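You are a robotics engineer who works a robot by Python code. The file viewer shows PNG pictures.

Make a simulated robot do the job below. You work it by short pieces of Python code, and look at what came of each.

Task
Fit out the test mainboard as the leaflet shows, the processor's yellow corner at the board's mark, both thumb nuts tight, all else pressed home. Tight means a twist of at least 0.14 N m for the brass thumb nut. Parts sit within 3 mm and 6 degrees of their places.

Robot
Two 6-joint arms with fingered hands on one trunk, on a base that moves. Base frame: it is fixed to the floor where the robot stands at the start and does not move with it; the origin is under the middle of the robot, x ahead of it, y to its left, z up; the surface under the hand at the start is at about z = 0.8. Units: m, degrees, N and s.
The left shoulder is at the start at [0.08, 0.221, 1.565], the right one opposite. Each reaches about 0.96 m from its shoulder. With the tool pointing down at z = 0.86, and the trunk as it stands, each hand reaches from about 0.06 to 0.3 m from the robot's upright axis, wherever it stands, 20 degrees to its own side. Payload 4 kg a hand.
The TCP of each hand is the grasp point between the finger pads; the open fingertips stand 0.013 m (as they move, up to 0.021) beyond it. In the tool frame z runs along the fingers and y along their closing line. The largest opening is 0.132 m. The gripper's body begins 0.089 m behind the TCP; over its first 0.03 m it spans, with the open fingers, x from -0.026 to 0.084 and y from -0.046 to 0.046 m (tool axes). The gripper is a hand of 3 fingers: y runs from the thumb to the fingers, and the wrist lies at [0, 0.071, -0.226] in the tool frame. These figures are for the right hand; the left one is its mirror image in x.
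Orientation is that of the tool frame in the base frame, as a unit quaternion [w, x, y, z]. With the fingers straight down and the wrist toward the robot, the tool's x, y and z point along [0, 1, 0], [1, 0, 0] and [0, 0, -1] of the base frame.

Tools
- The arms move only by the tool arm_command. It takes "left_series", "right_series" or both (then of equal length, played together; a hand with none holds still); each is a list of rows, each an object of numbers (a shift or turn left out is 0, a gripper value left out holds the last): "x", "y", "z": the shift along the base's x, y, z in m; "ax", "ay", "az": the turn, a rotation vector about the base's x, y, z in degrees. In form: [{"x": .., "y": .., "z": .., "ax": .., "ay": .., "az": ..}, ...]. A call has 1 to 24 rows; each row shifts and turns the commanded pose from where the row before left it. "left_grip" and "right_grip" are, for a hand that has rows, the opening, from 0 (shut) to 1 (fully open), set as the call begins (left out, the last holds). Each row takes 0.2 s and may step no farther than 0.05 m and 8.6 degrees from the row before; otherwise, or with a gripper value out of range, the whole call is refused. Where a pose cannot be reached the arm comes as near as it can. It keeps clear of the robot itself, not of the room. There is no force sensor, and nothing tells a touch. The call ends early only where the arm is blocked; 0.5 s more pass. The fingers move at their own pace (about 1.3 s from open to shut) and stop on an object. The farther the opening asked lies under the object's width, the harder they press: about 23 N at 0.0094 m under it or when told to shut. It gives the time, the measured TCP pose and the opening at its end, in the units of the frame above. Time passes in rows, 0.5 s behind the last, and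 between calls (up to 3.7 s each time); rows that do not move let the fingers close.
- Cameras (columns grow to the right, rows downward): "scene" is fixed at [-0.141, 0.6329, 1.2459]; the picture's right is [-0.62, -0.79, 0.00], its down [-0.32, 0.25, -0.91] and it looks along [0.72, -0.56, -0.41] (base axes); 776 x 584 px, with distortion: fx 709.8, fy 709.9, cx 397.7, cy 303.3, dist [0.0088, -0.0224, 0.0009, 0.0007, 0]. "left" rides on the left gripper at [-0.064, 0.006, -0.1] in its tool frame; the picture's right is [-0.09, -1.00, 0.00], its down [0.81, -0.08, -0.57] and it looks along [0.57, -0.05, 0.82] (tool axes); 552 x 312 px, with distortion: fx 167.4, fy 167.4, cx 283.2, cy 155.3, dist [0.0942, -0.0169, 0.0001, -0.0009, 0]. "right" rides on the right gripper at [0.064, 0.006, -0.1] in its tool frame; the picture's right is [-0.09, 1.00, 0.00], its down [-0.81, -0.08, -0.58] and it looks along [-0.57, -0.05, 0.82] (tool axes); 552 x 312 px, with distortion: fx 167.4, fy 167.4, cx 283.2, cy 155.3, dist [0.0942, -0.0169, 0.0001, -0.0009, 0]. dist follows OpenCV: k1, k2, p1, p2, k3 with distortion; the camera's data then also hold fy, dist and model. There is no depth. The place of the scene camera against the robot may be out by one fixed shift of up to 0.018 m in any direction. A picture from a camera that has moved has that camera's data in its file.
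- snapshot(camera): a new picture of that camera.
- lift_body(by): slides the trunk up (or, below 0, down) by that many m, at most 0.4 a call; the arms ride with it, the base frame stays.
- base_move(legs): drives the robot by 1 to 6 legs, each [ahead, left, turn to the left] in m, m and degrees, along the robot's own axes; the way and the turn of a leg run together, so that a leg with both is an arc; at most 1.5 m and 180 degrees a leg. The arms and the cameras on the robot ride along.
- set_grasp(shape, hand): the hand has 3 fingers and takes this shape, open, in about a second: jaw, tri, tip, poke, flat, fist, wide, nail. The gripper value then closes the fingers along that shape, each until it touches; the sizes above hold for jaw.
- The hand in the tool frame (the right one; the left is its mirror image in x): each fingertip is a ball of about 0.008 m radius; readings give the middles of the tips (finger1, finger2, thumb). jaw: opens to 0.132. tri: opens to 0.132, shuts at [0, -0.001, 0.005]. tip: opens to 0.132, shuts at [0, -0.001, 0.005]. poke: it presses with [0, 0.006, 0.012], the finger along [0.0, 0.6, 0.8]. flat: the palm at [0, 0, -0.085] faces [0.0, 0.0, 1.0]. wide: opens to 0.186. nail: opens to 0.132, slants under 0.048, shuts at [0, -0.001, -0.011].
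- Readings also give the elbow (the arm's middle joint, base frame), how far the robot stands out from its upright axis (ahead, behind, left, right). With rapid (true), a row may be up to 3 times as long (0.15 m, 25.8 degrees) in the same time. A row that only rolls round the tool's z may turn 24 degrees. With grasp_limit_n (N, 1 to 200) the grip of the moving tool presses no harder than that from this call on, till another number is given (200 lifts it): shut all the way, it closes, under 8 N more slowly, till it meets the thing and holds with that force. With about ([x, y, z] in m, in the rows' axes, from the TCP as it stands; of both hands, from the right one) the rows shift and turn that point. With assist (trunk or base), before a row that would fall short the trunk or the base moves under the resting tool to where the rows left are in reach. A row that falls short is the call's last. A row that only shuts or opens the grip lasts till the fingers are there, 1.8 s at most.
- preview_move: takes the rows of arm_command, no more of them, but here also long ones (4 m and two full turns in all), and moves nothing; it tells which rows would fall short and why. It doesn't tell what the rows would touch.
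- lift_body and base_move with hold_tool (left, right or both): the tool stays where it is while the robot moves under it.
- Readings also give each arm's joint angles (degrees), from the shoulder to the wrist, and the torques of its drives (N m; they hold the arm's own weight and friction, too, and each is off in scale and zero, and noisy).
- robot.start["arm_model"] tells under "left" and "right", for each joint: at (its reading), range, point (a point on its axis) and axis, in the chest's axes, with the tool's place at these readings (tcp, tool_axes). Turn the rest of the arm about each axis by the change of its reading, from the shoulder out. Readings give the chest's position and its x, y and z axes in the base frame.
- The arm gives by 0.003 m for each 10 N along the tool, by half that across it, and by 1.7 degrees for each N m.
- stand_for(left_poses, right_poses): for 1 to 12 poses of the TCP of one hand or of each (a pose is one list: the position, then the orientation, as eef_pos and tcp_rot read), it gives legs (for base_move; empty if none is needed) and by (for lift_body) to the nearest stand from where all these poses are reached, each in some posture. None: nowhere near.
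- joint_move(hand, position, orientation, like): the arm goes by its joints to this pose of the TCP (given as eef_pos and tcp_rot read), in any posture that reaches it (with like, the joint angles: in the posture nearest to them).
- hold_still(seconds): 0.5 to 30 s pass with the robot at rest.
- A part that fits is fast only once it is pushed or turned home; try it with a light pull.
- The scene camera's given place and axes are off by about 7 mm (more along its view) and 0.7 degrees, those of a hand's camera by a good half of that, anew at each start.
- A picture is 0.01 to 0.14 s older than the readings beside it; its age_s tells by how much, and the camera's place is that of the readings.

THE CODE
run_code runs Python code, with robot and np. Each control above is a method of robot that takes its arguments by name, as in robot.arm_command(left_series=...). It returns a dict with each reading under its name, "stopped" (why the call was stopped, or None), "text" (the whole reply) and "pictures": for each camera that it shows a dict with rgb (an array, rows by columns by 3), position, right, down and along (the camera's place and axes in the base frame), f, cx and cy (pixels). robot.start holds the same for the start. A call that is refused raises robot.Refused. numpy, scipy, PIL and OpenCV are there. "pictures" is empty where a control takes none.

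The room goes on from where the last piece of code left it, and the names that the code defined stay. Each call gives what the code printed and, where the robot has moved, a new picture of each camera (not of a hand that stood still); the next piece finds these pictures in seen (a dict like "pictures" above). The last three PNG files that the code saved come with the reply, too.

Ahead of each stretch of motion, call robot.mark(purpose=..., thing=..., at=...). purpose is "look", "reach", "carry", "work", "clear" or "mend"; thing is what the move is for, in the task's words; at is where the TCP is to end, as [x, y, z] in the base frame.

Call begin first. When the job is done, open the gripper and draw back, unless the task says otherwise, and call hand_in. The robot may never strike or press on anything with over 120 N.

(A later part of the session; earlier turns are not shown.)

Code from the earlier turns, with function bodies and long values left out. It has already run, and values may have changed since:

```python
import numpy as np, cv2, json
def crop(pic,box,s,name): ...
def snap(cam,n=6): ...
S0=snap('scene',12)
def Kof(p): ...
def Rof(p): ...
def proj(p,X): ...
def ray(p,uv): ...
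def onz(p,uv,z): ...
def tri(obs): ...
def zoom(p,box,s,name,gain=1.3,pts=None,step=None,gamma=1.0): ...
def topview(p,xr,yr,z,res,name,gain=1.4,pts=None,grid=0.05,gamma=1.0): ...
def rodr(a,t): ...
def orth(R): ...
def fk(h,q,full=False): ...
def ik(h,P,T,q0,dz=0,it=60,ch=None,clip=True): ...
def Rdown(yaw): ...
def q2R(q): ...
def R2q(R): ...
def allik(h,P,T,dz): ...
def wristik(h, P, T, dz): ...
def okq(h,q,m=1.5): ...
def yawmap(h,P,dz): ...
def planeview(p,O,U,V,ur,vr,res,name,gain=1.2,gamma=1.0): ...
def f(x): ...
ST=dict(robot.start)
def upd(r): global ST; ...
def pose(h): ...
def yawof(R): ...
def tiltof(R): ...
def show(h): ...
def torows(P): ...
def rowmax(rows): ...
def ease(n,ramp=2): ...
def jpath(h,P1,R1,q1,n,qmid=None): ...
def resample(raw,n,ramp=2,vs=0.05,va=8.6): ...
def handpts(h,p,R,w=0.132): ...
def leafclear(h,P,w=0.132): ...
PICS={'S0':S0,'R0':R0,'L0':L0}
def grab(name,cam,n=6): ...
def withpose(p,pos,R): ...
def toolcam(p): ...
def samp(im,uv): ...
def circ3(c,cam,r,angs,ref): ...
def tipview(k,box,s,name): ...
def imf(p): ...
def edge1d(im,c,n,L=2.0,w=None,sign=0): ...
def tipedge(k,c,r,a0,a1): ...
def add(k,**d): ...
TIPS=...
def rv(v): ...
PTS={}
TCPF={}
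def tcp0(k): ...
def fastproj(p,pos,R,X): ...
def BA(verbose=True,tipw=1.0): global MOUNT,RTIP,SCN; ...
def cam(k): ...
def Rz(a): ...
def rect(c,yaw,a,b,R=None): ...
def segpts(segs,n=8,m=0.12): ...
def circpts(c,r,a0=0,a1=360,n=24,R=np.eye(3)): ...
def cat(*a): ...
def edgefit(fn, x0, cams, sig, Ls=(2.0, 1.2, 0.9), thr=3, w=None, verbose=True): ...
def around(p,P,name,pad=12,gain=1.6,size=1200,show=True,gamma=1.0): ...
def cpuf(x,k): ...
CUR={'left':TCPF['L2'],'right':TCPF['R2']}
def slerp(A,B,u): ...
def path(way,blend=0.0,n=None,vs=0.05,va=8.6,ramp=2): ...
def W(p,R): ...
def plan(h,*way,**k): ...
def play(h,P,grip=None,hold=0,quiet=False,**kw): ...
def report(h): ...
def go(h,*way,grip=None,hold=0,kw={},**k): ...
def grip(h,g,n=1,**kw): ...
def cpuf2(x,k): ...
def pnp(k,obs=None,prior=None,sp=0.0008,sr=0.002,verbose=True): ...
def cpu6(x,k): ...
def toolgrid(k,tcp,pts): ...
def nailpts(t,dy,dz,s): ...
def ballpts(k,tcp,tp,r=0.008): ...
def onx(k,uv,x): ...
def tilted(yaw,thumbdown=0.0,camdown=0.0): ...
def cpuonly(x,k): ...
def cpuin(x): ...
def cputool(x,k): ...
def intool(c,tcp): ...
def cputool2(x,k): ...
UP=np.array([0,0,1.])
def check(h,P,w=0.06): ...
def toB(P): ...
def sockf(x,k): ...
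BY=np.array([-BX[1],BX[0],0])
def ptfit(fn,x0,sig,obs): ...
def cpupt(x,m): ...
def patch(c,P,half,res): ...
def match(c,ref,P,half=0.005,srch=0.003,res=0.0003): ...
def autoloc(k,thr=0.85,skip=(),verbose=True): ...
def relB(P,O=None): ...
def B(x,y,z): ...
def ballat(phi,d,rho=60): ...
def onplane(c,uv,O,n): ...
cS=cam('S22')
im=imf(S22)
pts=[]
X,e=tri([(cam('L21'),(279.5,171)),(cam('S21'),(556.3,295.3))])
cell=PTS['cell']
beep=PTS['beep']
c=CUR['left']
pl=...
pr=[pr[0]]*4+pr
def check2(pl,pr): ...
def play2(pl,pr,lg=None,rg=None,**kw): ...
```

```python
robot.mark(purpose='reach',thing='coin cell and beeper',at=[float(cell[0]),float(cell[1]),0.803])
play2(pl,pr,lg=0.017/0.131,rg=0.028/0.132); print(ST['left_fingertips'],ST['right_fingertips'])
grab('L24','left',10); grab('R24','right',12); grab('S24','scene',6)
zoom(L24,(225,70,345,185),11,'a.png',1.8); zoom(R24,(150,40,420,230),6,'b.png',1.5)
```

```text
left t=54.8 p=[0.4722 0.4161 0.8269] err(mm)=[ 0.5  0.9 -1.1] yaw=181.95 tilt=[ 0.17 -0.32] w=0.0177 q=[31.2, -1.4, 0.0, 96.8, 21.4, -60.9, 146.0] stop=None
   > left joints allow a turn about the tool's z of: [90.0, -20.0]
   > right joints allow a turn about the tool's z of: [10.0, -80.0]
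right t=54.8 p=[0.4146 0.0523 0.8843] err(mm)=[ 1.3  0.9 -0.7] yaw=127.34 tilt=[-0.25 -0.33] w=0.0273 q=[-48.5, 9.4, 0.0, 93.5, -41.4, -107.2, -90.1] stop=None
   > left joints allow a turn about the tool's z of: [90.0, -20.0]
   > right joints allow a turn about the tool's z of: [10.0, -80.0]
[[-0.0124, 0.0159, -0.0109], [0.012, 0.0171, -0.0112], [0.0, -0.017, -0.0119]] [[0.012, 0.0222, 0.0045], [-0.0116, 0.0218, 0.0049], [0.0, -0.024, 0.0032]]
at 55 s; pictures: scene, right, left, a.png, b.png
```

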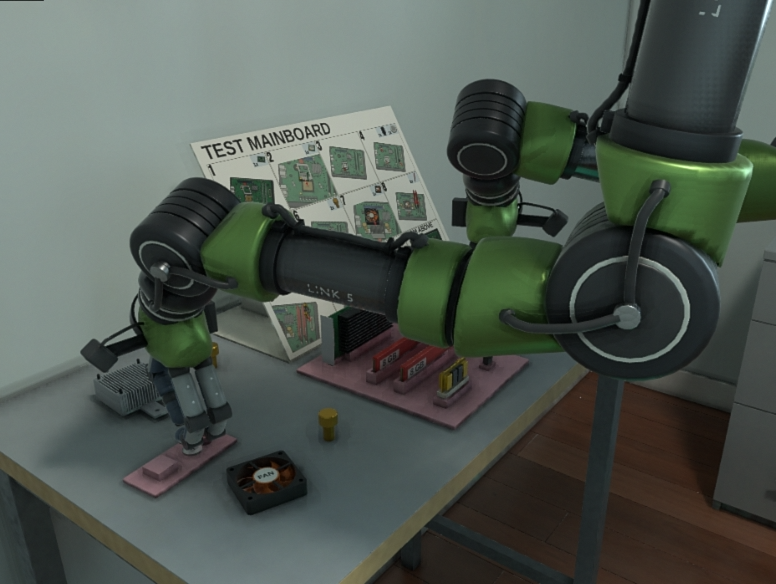

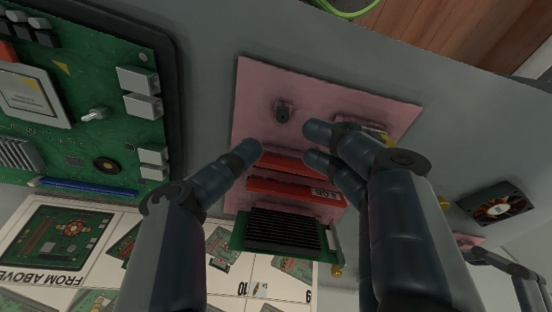

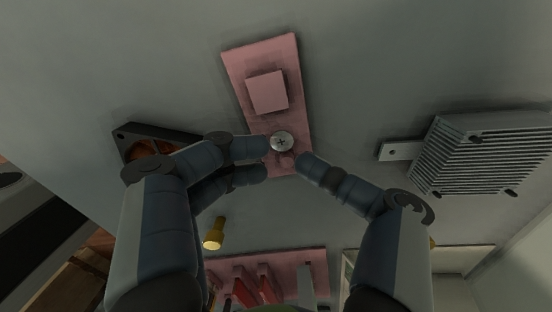

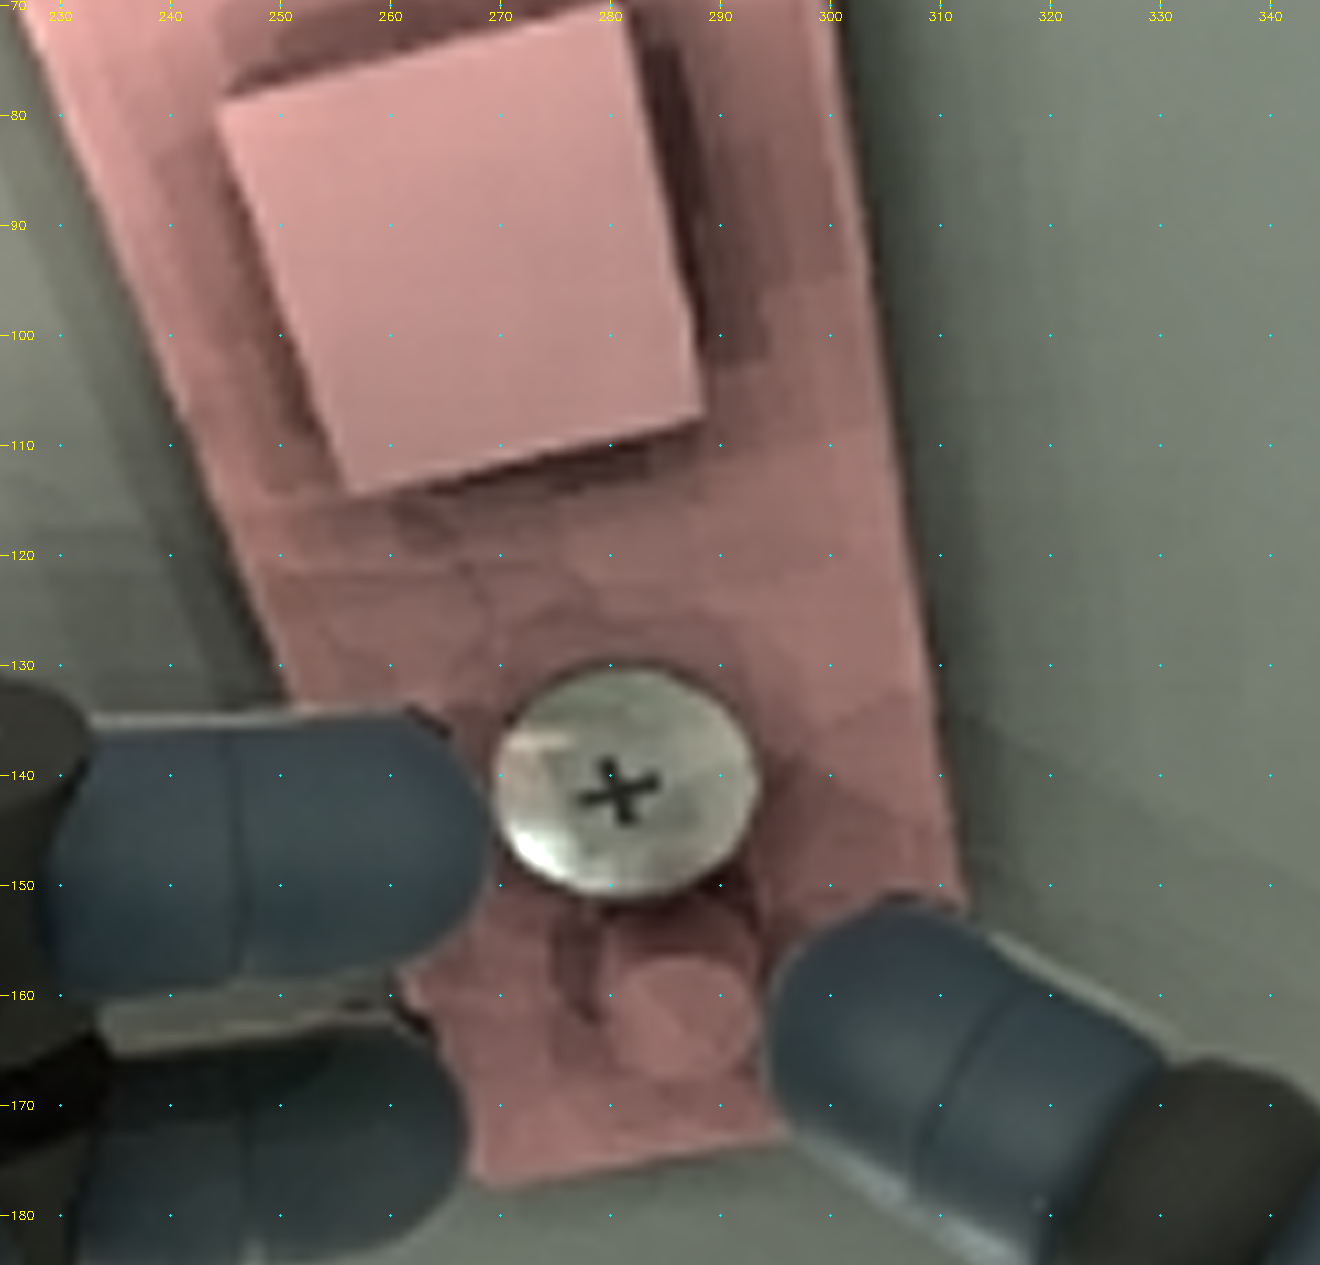

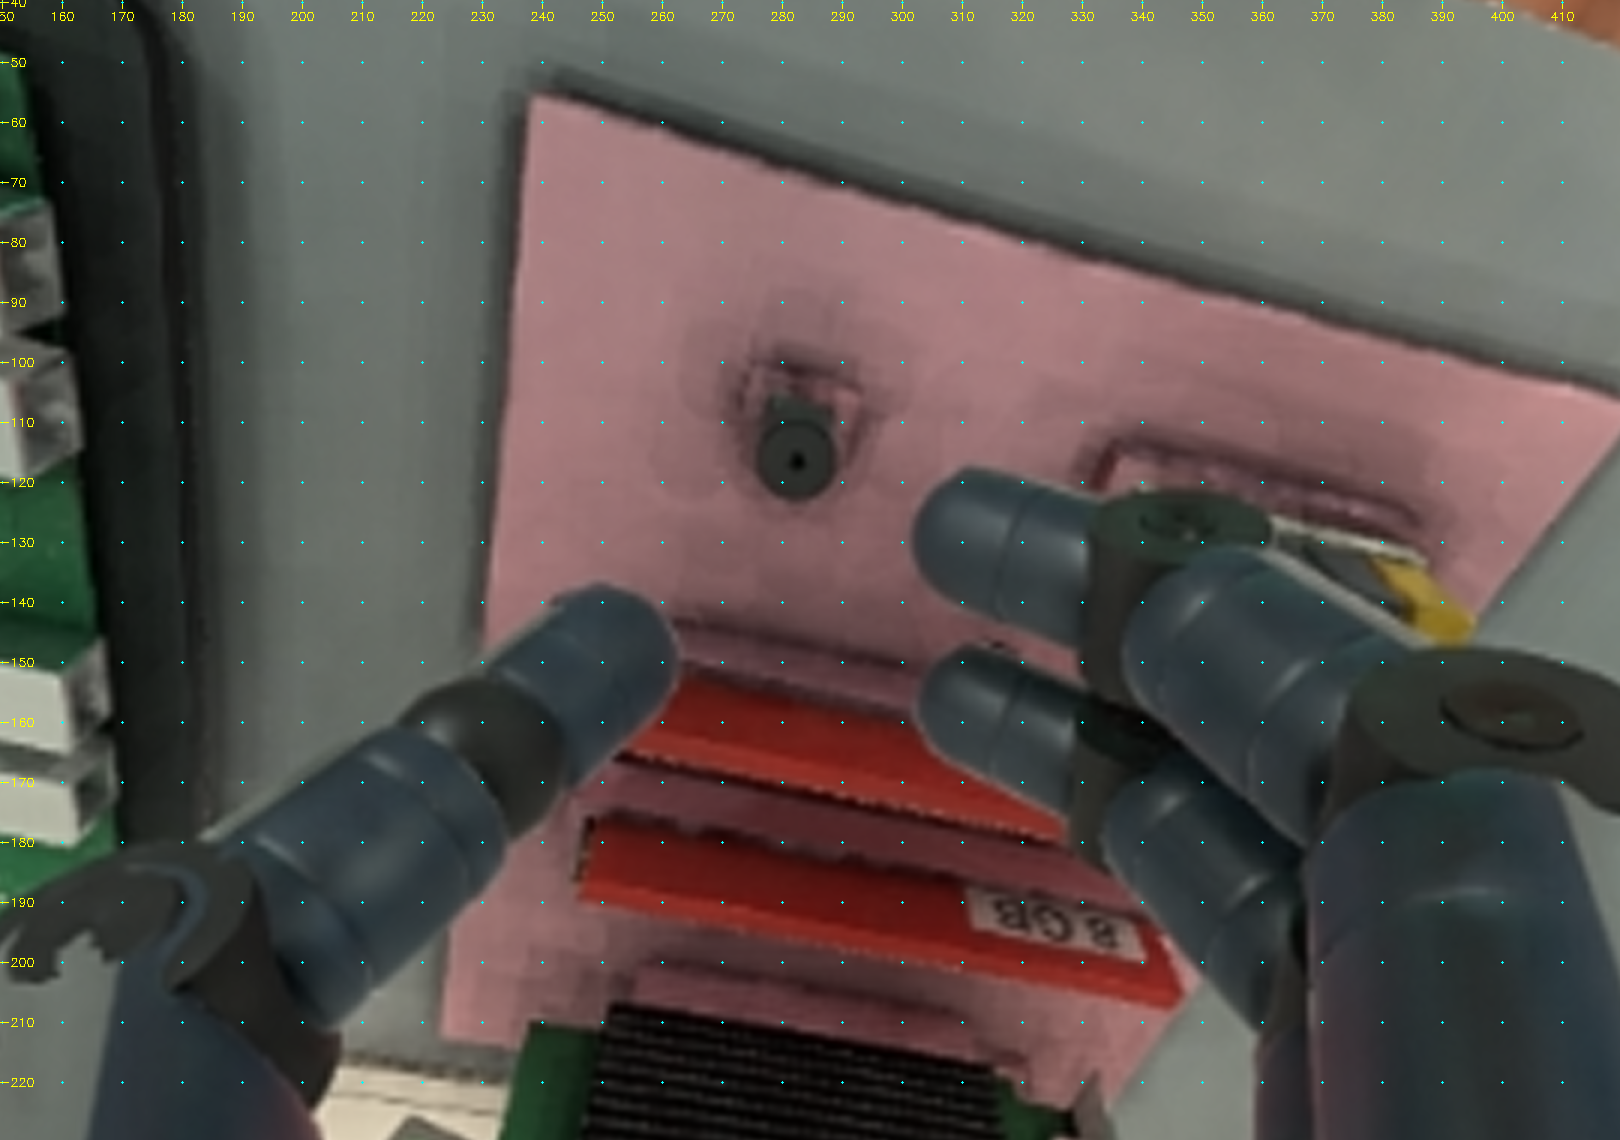

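```python
zoom(L24,(215,25,305,120),10,'c.png',1.5)
add('L24',cell=(280.9,141.5),post=(286.5,161.8),mat2=(268.6,177.6),mat3=(221.3,52),mat4=(294.8,32))
pnp('L24')
def cellf(x,k): return circpts(x[:3],x[3],n=28)
xcell=edgefit(cellf,[0.4722,0.4155,0.805,0.01],{k:cam(k) for k in('L24','L9','L5','L2','S14','L0')},[.002,.002,.003,.001],w=[0.3,1,1])
print([PTS[n][2] for n in ('mat1','mat2','mat3','mat4','post','cell')],PTS['cell'])
around(cam('S14'),cellf(xcell,0)[0],'a.png',pad=18)
zoom(R24,(0,0,190,312),4,'b.png',1.4)
```

```text
L24 tcp [0.4712 0.4172 0.8277] d [-0.4  0.5  0.7] yaw 181.99 [ 0.13 -0.21] {'cell': [0.1, -0.2], 'post': [0.3, 0.2], 'mat2': [-0.1, -0.4], 'mat3': [-0.4, 0.9], 'mat4': [0.2, -0.3]}
fit [0.47225, 0.41532, 0.80738, 0.00987] sd [5e-05, 6e-05, 8e-05, 3e-05] rms px 0.25 {'L24': '28/28', 'L9': '28/28', 'L5': '28/28', 'L2': '28/28', 'S14': '28/28', 'L0': '28/28'}
[np.float64(0.8037308344668823), np.float64(0.8039181887918649), np.float64(0.8026742945018756), np.float64(0.8026319847501685), np.float64(0.8133972516357755), np.float64(0.8077997265632247)] [0.4717 0.4152 0.8078]
at 55 s; pictures: c.png, a.png, b.png
```

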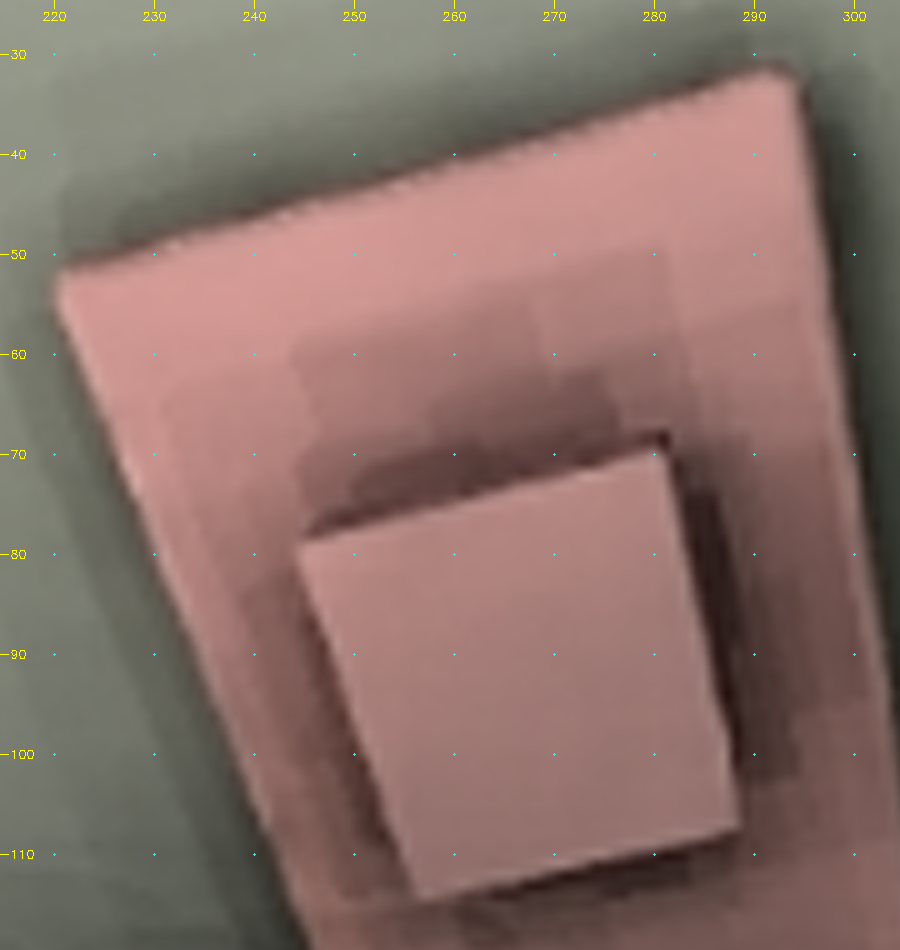

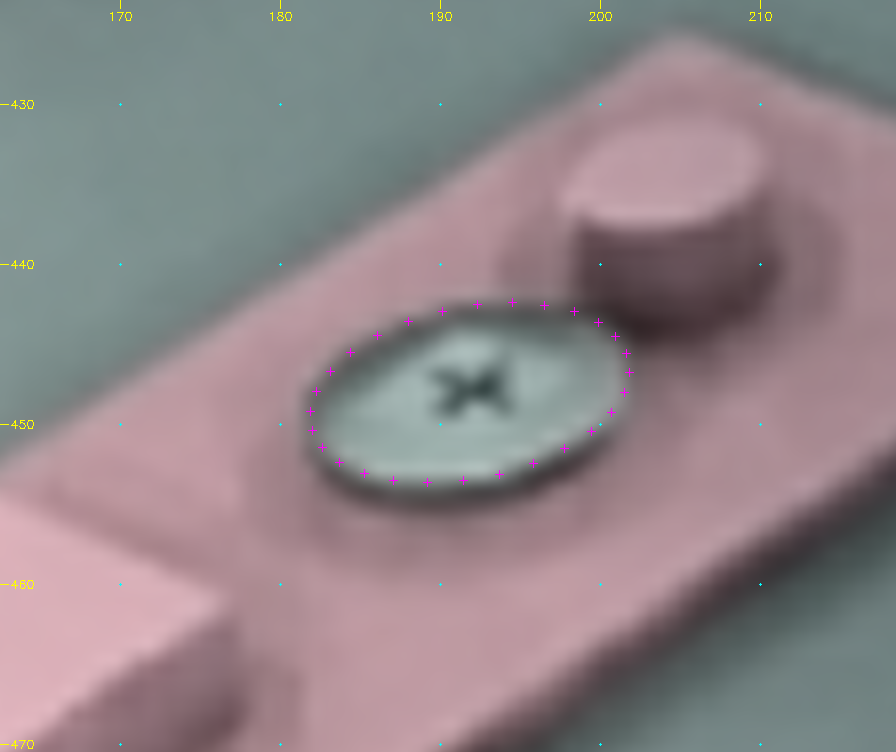

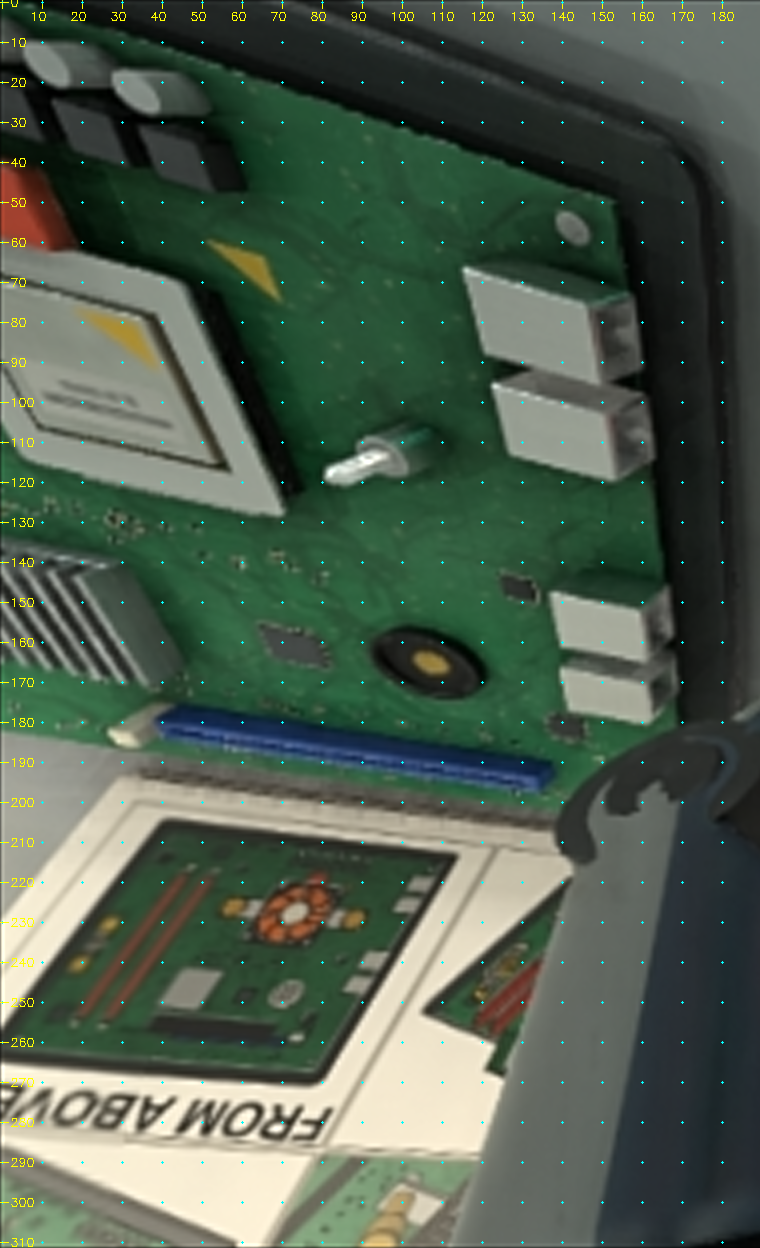

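```python
zoom(R24,(262,90,302,130),26,'a.png',1.8,gamma=0.7); zoom(R24,(20,100,150,200),11,'b.png',1.4); zoom(R24,(310,90,440,160),11,'c.png',1.5)
```

```text
at 55 s; pictures: a.png, b.png, c.png
```

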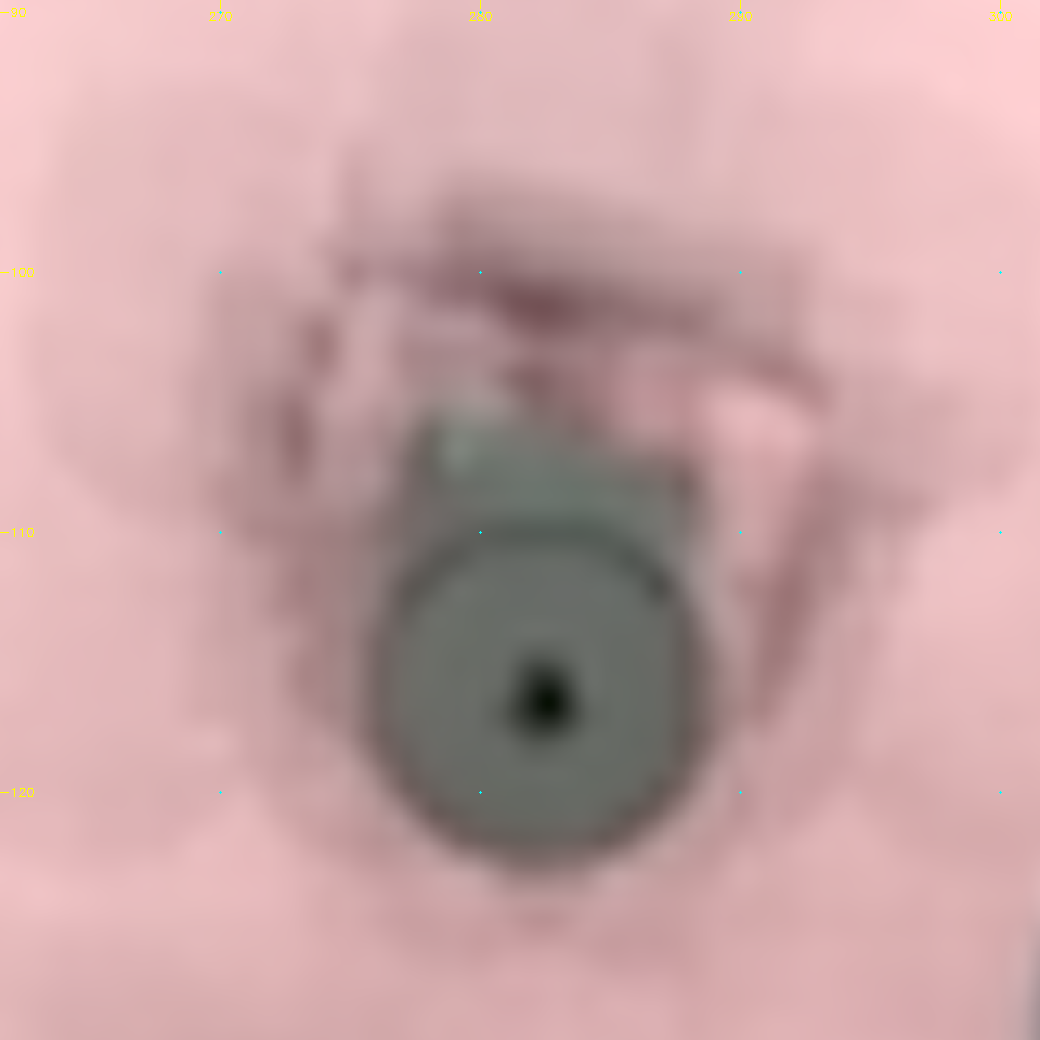

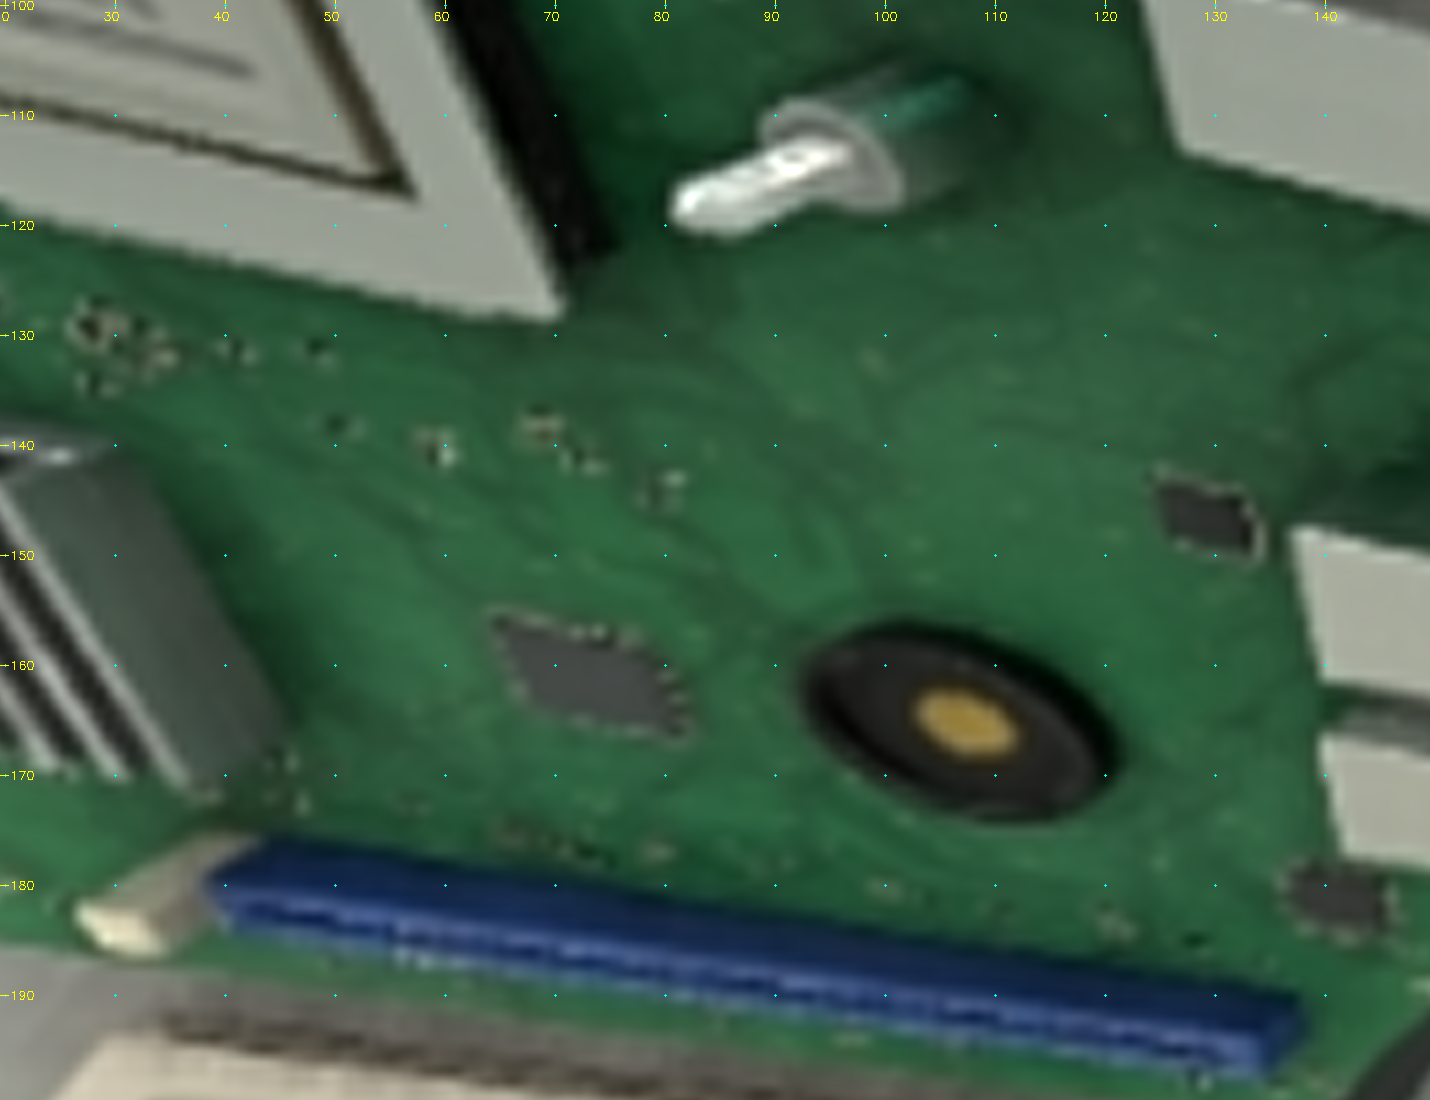

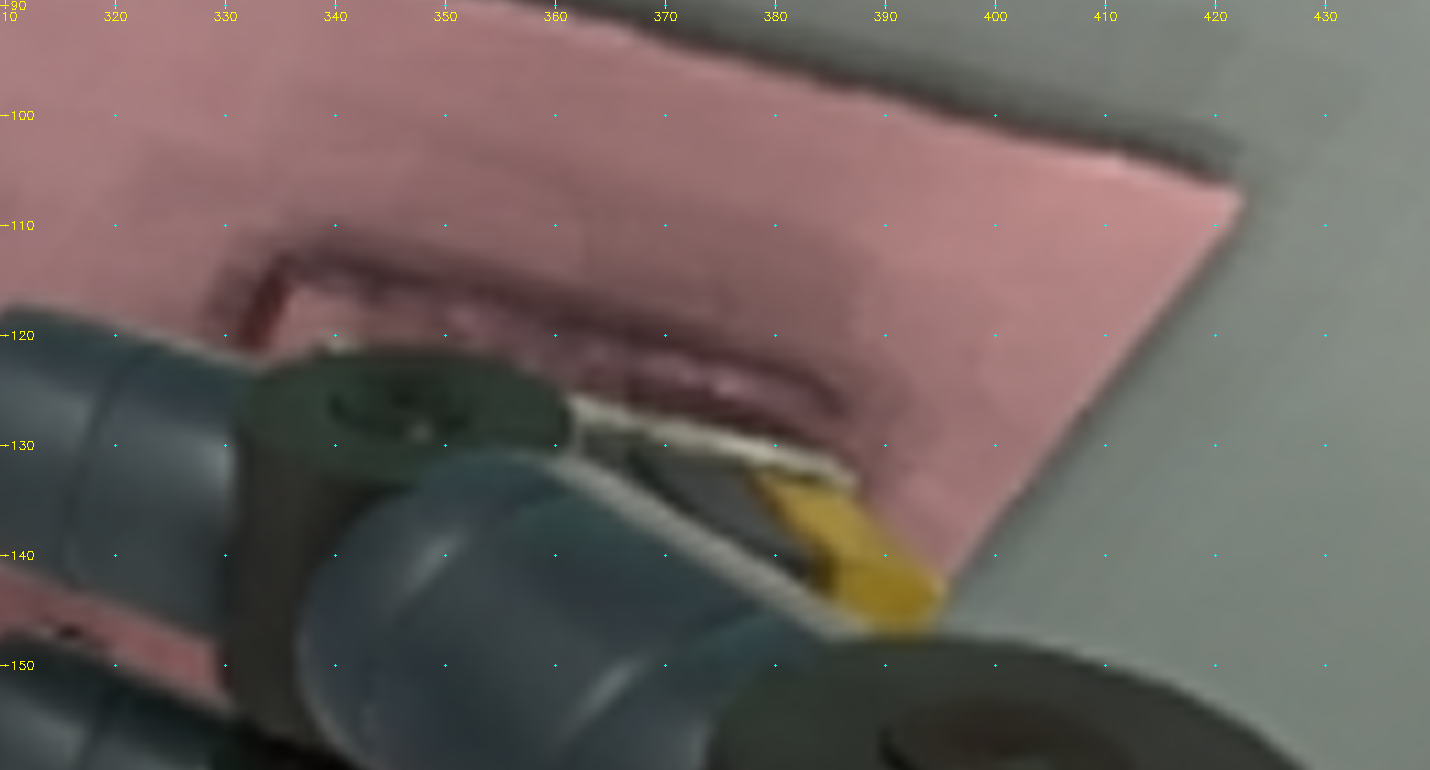

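```python
add('R24',hold_c=(107.4,165.2),chipA=(129.1,146.5),chipD=(73.3,161.2),stud1=(82.8,118.4),pci_l=(30.6,184),beep=(282.4,116.5),bmNR=(238.3,55.2),bmNL=(422.8,106.8),chipE=(141.3,181.3))
add('S0',bmNR=(528.8,359.7),bmNL=(454.5,427.3),chipE=(453.8,296.7))
TIPS+=[('R24',0,tipedge('R24',(313.5,129.3),11.8,-230,-100)),('R24',1,tipedge('R24',(313,157.3),10.5,-235,-130)),('R24',2,tipedge('R24',(251.5,148.3),11.3,-100,0))]
PICS['R24']['tips']=np.array([[0.012,0.022,0.005],[-0.012,0.022,0.005],[0,-0.0232,0.004]])
s=BA()
for n in ('beep','bmNR','bmNL','yel','stud1','stud2','sock_c','hold_c','cell'): print(n,PTS[n])
d=PTS['bmNL']-PTS['bmNR']; print('mat angle',np.degrees(np.arctan2(d[1],d[0]))-90)
def beepf(x,k): return circpts(x[:3],x[3],*{'R24':(-50,120),'L14':(150,300),'S0':(-70,30)}[k],n=12)
xb=edgefit(beepf,list(PTS['beep'])+[0.006],{k:cam(k) for k in('R24','L14','S0')},[.0005,.0005,.0005,.001])
c=cam('R24'); print('plug',[relB(onz(c,[(277.7,105.5),(288.6,107.6)],z),PTS['beep']).tolist() for z in(0.808,0.81)])
print('plug L14',relB(onz(cam('L14'),[(88.5,133.6),(92.3,138.5)],0.809),PTS['beep']))
print('header',relB(onz(cam('L14'),[(386.3,155),(398,155.5),(394.5,162),(382.3,161.3),(387.6,156.5),(395.8,157),(393.5,160.2),(385.2,159.9)],PTS['yel'][2]),PTS['yel']))
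# power module's right end
for nm,o in {'psuTopL':dict(S0=(441,372.3)),'psuTopR':dict(S0=(464.5,356.3))}.items():
    print(nm,[relB(onz(cam('S0'),o['S0'],z),PTS['beep']).tolist() for z in (0.835,0.84,0.845)])
X,e=tri([(cam('S0'),(449,372.8)),(cam('R24'),(392,142.5))]); print(relB(X,PTS['beep']),e)
zoom(S0,(474,342,500,374),32,'a.png',2.2,gamma=0.7); zoom(L14,(50,120,110,156),22,'b.png',2.5,gamma=0.7)
```

```text
scene [  0.4686  -9.3185 -14.1111] [ 0.6156 -0.1687  0.0401]
left mm [-5.39 -0.68 -2.24] +- [0.36 0.4  0.48] deg [-0.05  0.16  0.05] +- [0.1  0.1  0.09]
right mm [-0.37 -0.47  2.94] +- [0.43 0.4  0.52] deg [ 0.04  0.48 -0.25] +- [0.13 0.12 0.1 ]
rtip 0.008253238743175639
L0 rms 0.19 [] [0.1 0.  0.6]
L1 rms 0.25 [] [ 0.  -0.2 -0.1]
L10 rms 0.17 [] [-0.5  0.3 -0.7]
L11 rms 0.08 [] [-0.8 -0.1 -0. ]
L13 rms 0.27 [] [ 0.4 -0.7 -0.3]
L14 rms 0.22 [] [-0.1 -0.4 -0. ]
L15 rms 0.19 [] [-0.3  0.1  0.1]
L16 rms 0.18 [] [-0.2  0.4 -0.1]
L17 rms 0.10 [] [-0.2  0.1  0.3]
L18 rms 0.07 [] [-0.3  0.1  0.3]
L19 rms 0.12 [] [-0.   0.5  0.4]
L2 rms 0.26 [] [-0.  -0.2  0.5]
L21 rms 0.10 [] [ 0.8  0.5 -0.9]
L22 rms 0.13 [] [ 0.1 -0.1 -0.2]
L24 rms 0.48 [('mat3', [-0.5, 0.7])] [-0.2  0.3  0.5]
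L3 rms 0.23 [] [0.3 0.  0.2]
L4 rms 0.34 [] [ 0.4  0.9 -0.4]
L5 rms 0.18 [] [-0.2 -0.1  0. ]
L8 rms 0.16 [] [ 0.1 -0.4 -0.4]
L9 rms 0.22 [] [-0.1 -0.1 -0. ]
R0 rms 0.33 [] [ 0.2 -0.6  0. ]
R2 rms 0.29 [('atxNR', [-0.9, 0.1])] [-0.2 -0.4 -0.3]
R24 rms 0.12 [] [0.7 0.  0.3]
S0 rms 0.27 [('ihs4', [1.0, -0.1])] 
beep [0.4128 0.0508 0.8293]
bmNR [ 0.395  -0.007   0.8032]
bmNL [0.3369 0.1739 0.8039]
yel [ 0.5137 -0.2766  0.8238]
stud1 [ 0.5016 -0.0882  0.8394]
stud2 [ 0.5293 -0.1878  0.8391]
sock_c [ 0.5157 -0.138   0.8199]
hold_c [ 0.5758 -0.0827  0.8183]
cell [0.4716 0.4148 0.8072]
mat angle 17.812444686446227
fit [0.41285, 0.05096, 0.82918, 0.00639] sd [0.0001, 0.00011, 0.00013, 0.0001] rms px 0.27 {'R24': '12/12', 'L14': '12/12', 'S0': '12/12'}
plug [[[-1.85, -5.61, -21.27], [-3.05, 5.9, -21.27]], [[-2.49, -5.75, -19.27], [-3.68, 5.63, -19.27]]]
plug L14 [[  2.54  -3.84 -20.27]
 [ -3.49  -4.37 -20.27]]
header [[ 3.96  6.66  0.  ]
 [ 4.39 -6.82  0.  ]
 [-5.26 -7.51  0.  ]
 [-5.48  7.09  0.  ]
 [ 1.98  4.2   0.  ]
 [ 2.08 -5.41  0.  ]
 [-2.73 -5.07  0.  ]
 [-3.13  4.67  0.  ]]
psuTopL [[[8.9, 92.61, 5.73]], [[4.01, 100.27, 10.73]], [[-0.87, 107.93, 15.73]]]
psuTopR [[[7.89, 42.68, 5.73]], [[3.01, 50.97, 10.73]], [[-1.86, 59.26, 15.73]]]
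[[ -9.07 102.89  15.  ]] [[0.6, 0.4], [-0.1, 0.9]]
at 55 s; pictures: a.png, b.png
```

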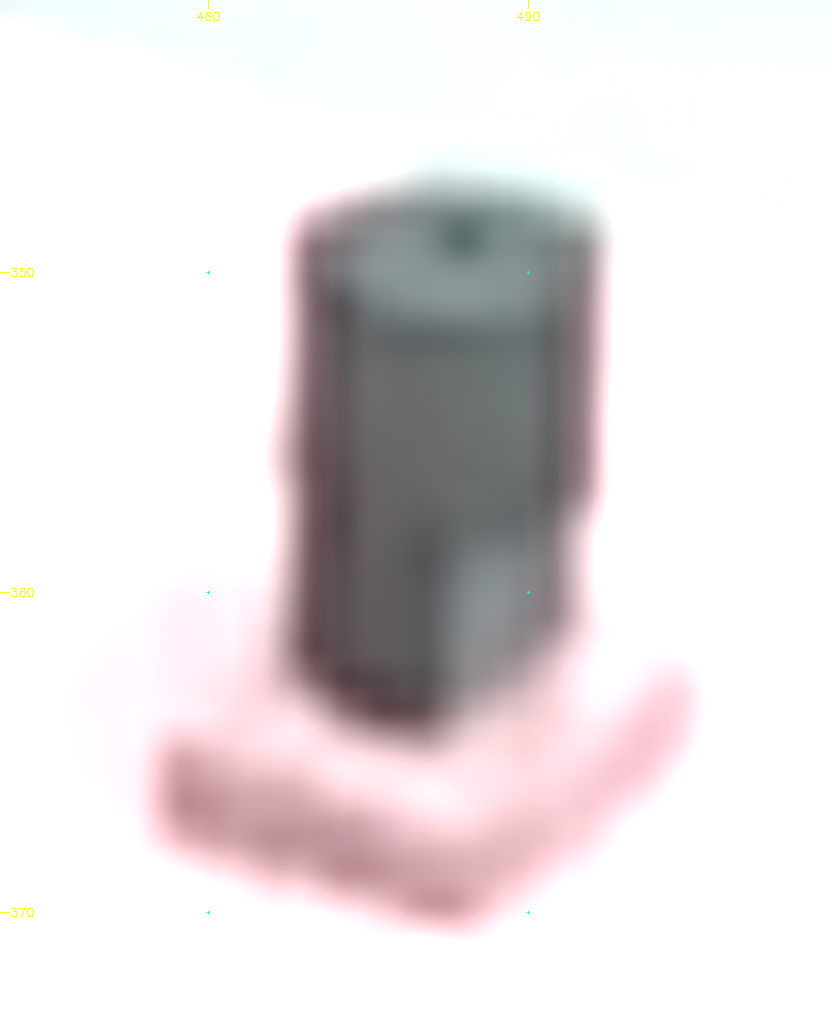

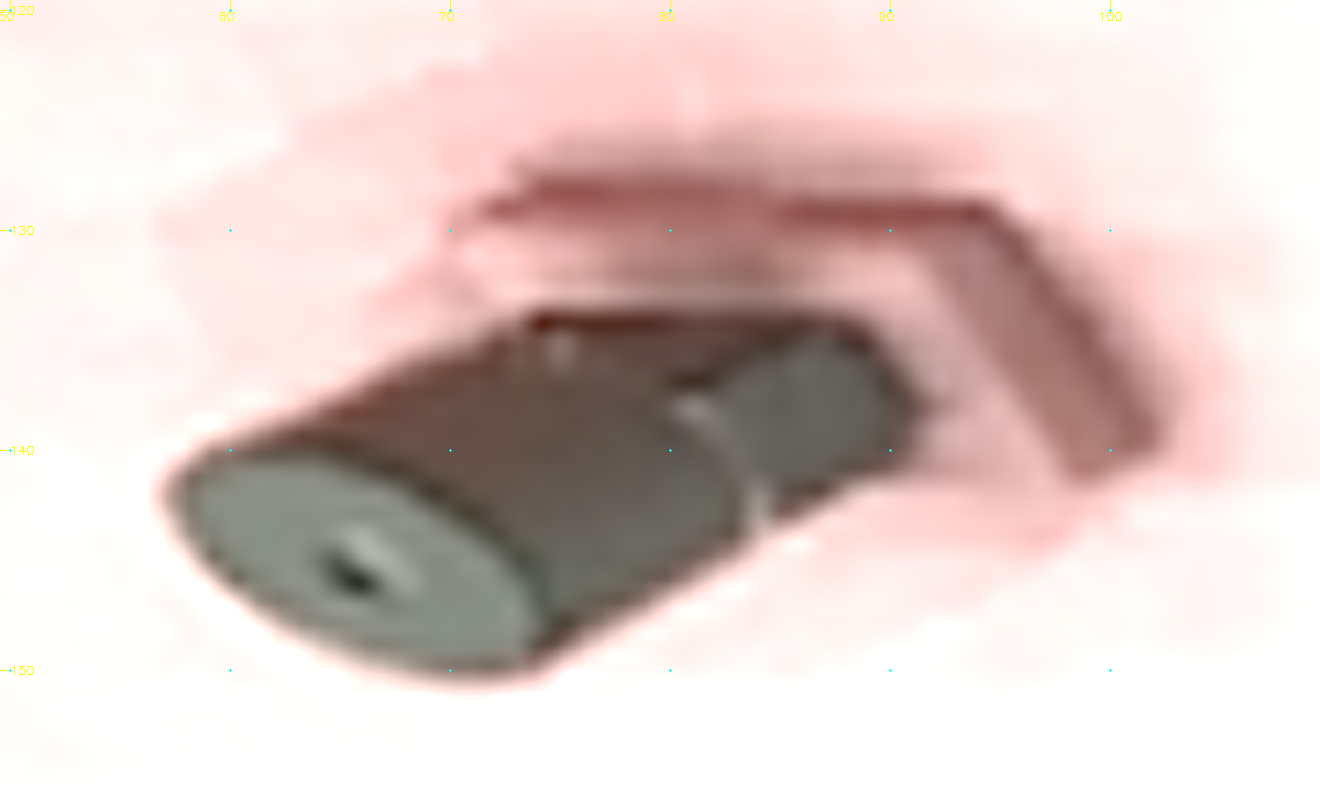

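```python
SOCK=PTS['sock_c']+np.array([-0.0003,0.0001,-0.0002])
xcell=edgefit(cellf,xcell,{k:cam(k) for k in('L24','L9','L5','L2','S14','L0')},[.002,.002,.003,.001],w=[0.3,1,1])
CUR['left']=TCPF['L24']; CUR['right']=TCPF['R24']; print(CUR['left'][0],CUR['right'][0])
Rcl=tilted(182,1.0); Rb=tilted(127.8,2.5)
Pc=np.array([xcell[0],xcell[1],xcell[2]-0.0034-0.0016])
Pb=np.array([xb[0],xb[1],xb[2]-0.0048])-Rb@np.array([0,0.003,0.0045])
print(Pc,Pb)
pl=plan('left',W(Pc+0.008*UP,Rcl),W(Pc,Rcl),n=7); pr=plan('right',W(Pb+0.02*UP,Rb),W(Pb,Rb),n=7)
play2(pl,pr,rg=0.018/0.132)
grab('L25','left',8); grab('R25','right',10); grab('S25','scene',6); print(ST['left_joint torques'],ST['left_fingertips'],ST['right_fingertips'])
zoom(L25,(235,115,335,205),13,'a.png',1.9); zoom(R25,(235,110,335,185),13,'b.png',1.6,gamma=0.8); zoom(S25,(155,415,235,480),16,'c.png',1.8)
```

```text
fit [0.4722, 0.41491, 0.80676, 0.0099] sd [5e-05, 6e-05, 8e-05, 3e-05] rms px 0.26 {'L24': '28/28', 'L9': '28/28', 'L5': '28/28', 'L2': '28/28', 'S14': '28/28', 'L0': '28/28'}
[0.4714 0.417  0.8274] [0.4148 0.0525 0.8843]
[0.4722 0.4149 0.8018] [0.4148 0.0484 0.8287]
left t=56.8 p=[0.4732 0.4133 0.8025] err(mm)=[ 1.  -1.6  0.7] yaw=181.78 tilt=[-0.65  0.15] w=0.0176 q=[30.3, -0.9, 0.0, 92.4, 20.9, -57.4, 145.6] stop=None
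   > left joints allow a turn about the tool's z of: [100.0, -10.0]
   > right joints allow a turn about the tool's z of: [30.0, -80.0]
right t=56.8 p=[0.4136 0.0491 0.8282] err(mm)=[-1.2  0.7 -0.5] yaw=127.34 tilt=[-1.57  2.13] w=0.0183 q=[-46.8, 7.8, 0.0, 86.7, -37.3, -99.2, -85.0] stop=None
   > left joints allow a turn about the tool's z of: [100.0, -10.0]
   > right joints allow a turn about the tool's z of: [30.0, -80.0]
[0.82, 4.53, 0.22, 5.02, -0.07, 0.37, 0.22] [[-0.0124, 0.0159, -0.0109], [0.012, 0.0171, -0.0112], [0.0, -0.017, -0.0119]] [[0.0125, 0.0168, 0.0052], [-0.0124, 0.0169, 0.0046], [0.0003, -0.0182, 0.0042]]
at 57 s; pictures: scene, right, left, a.png, b.png, c.png
```

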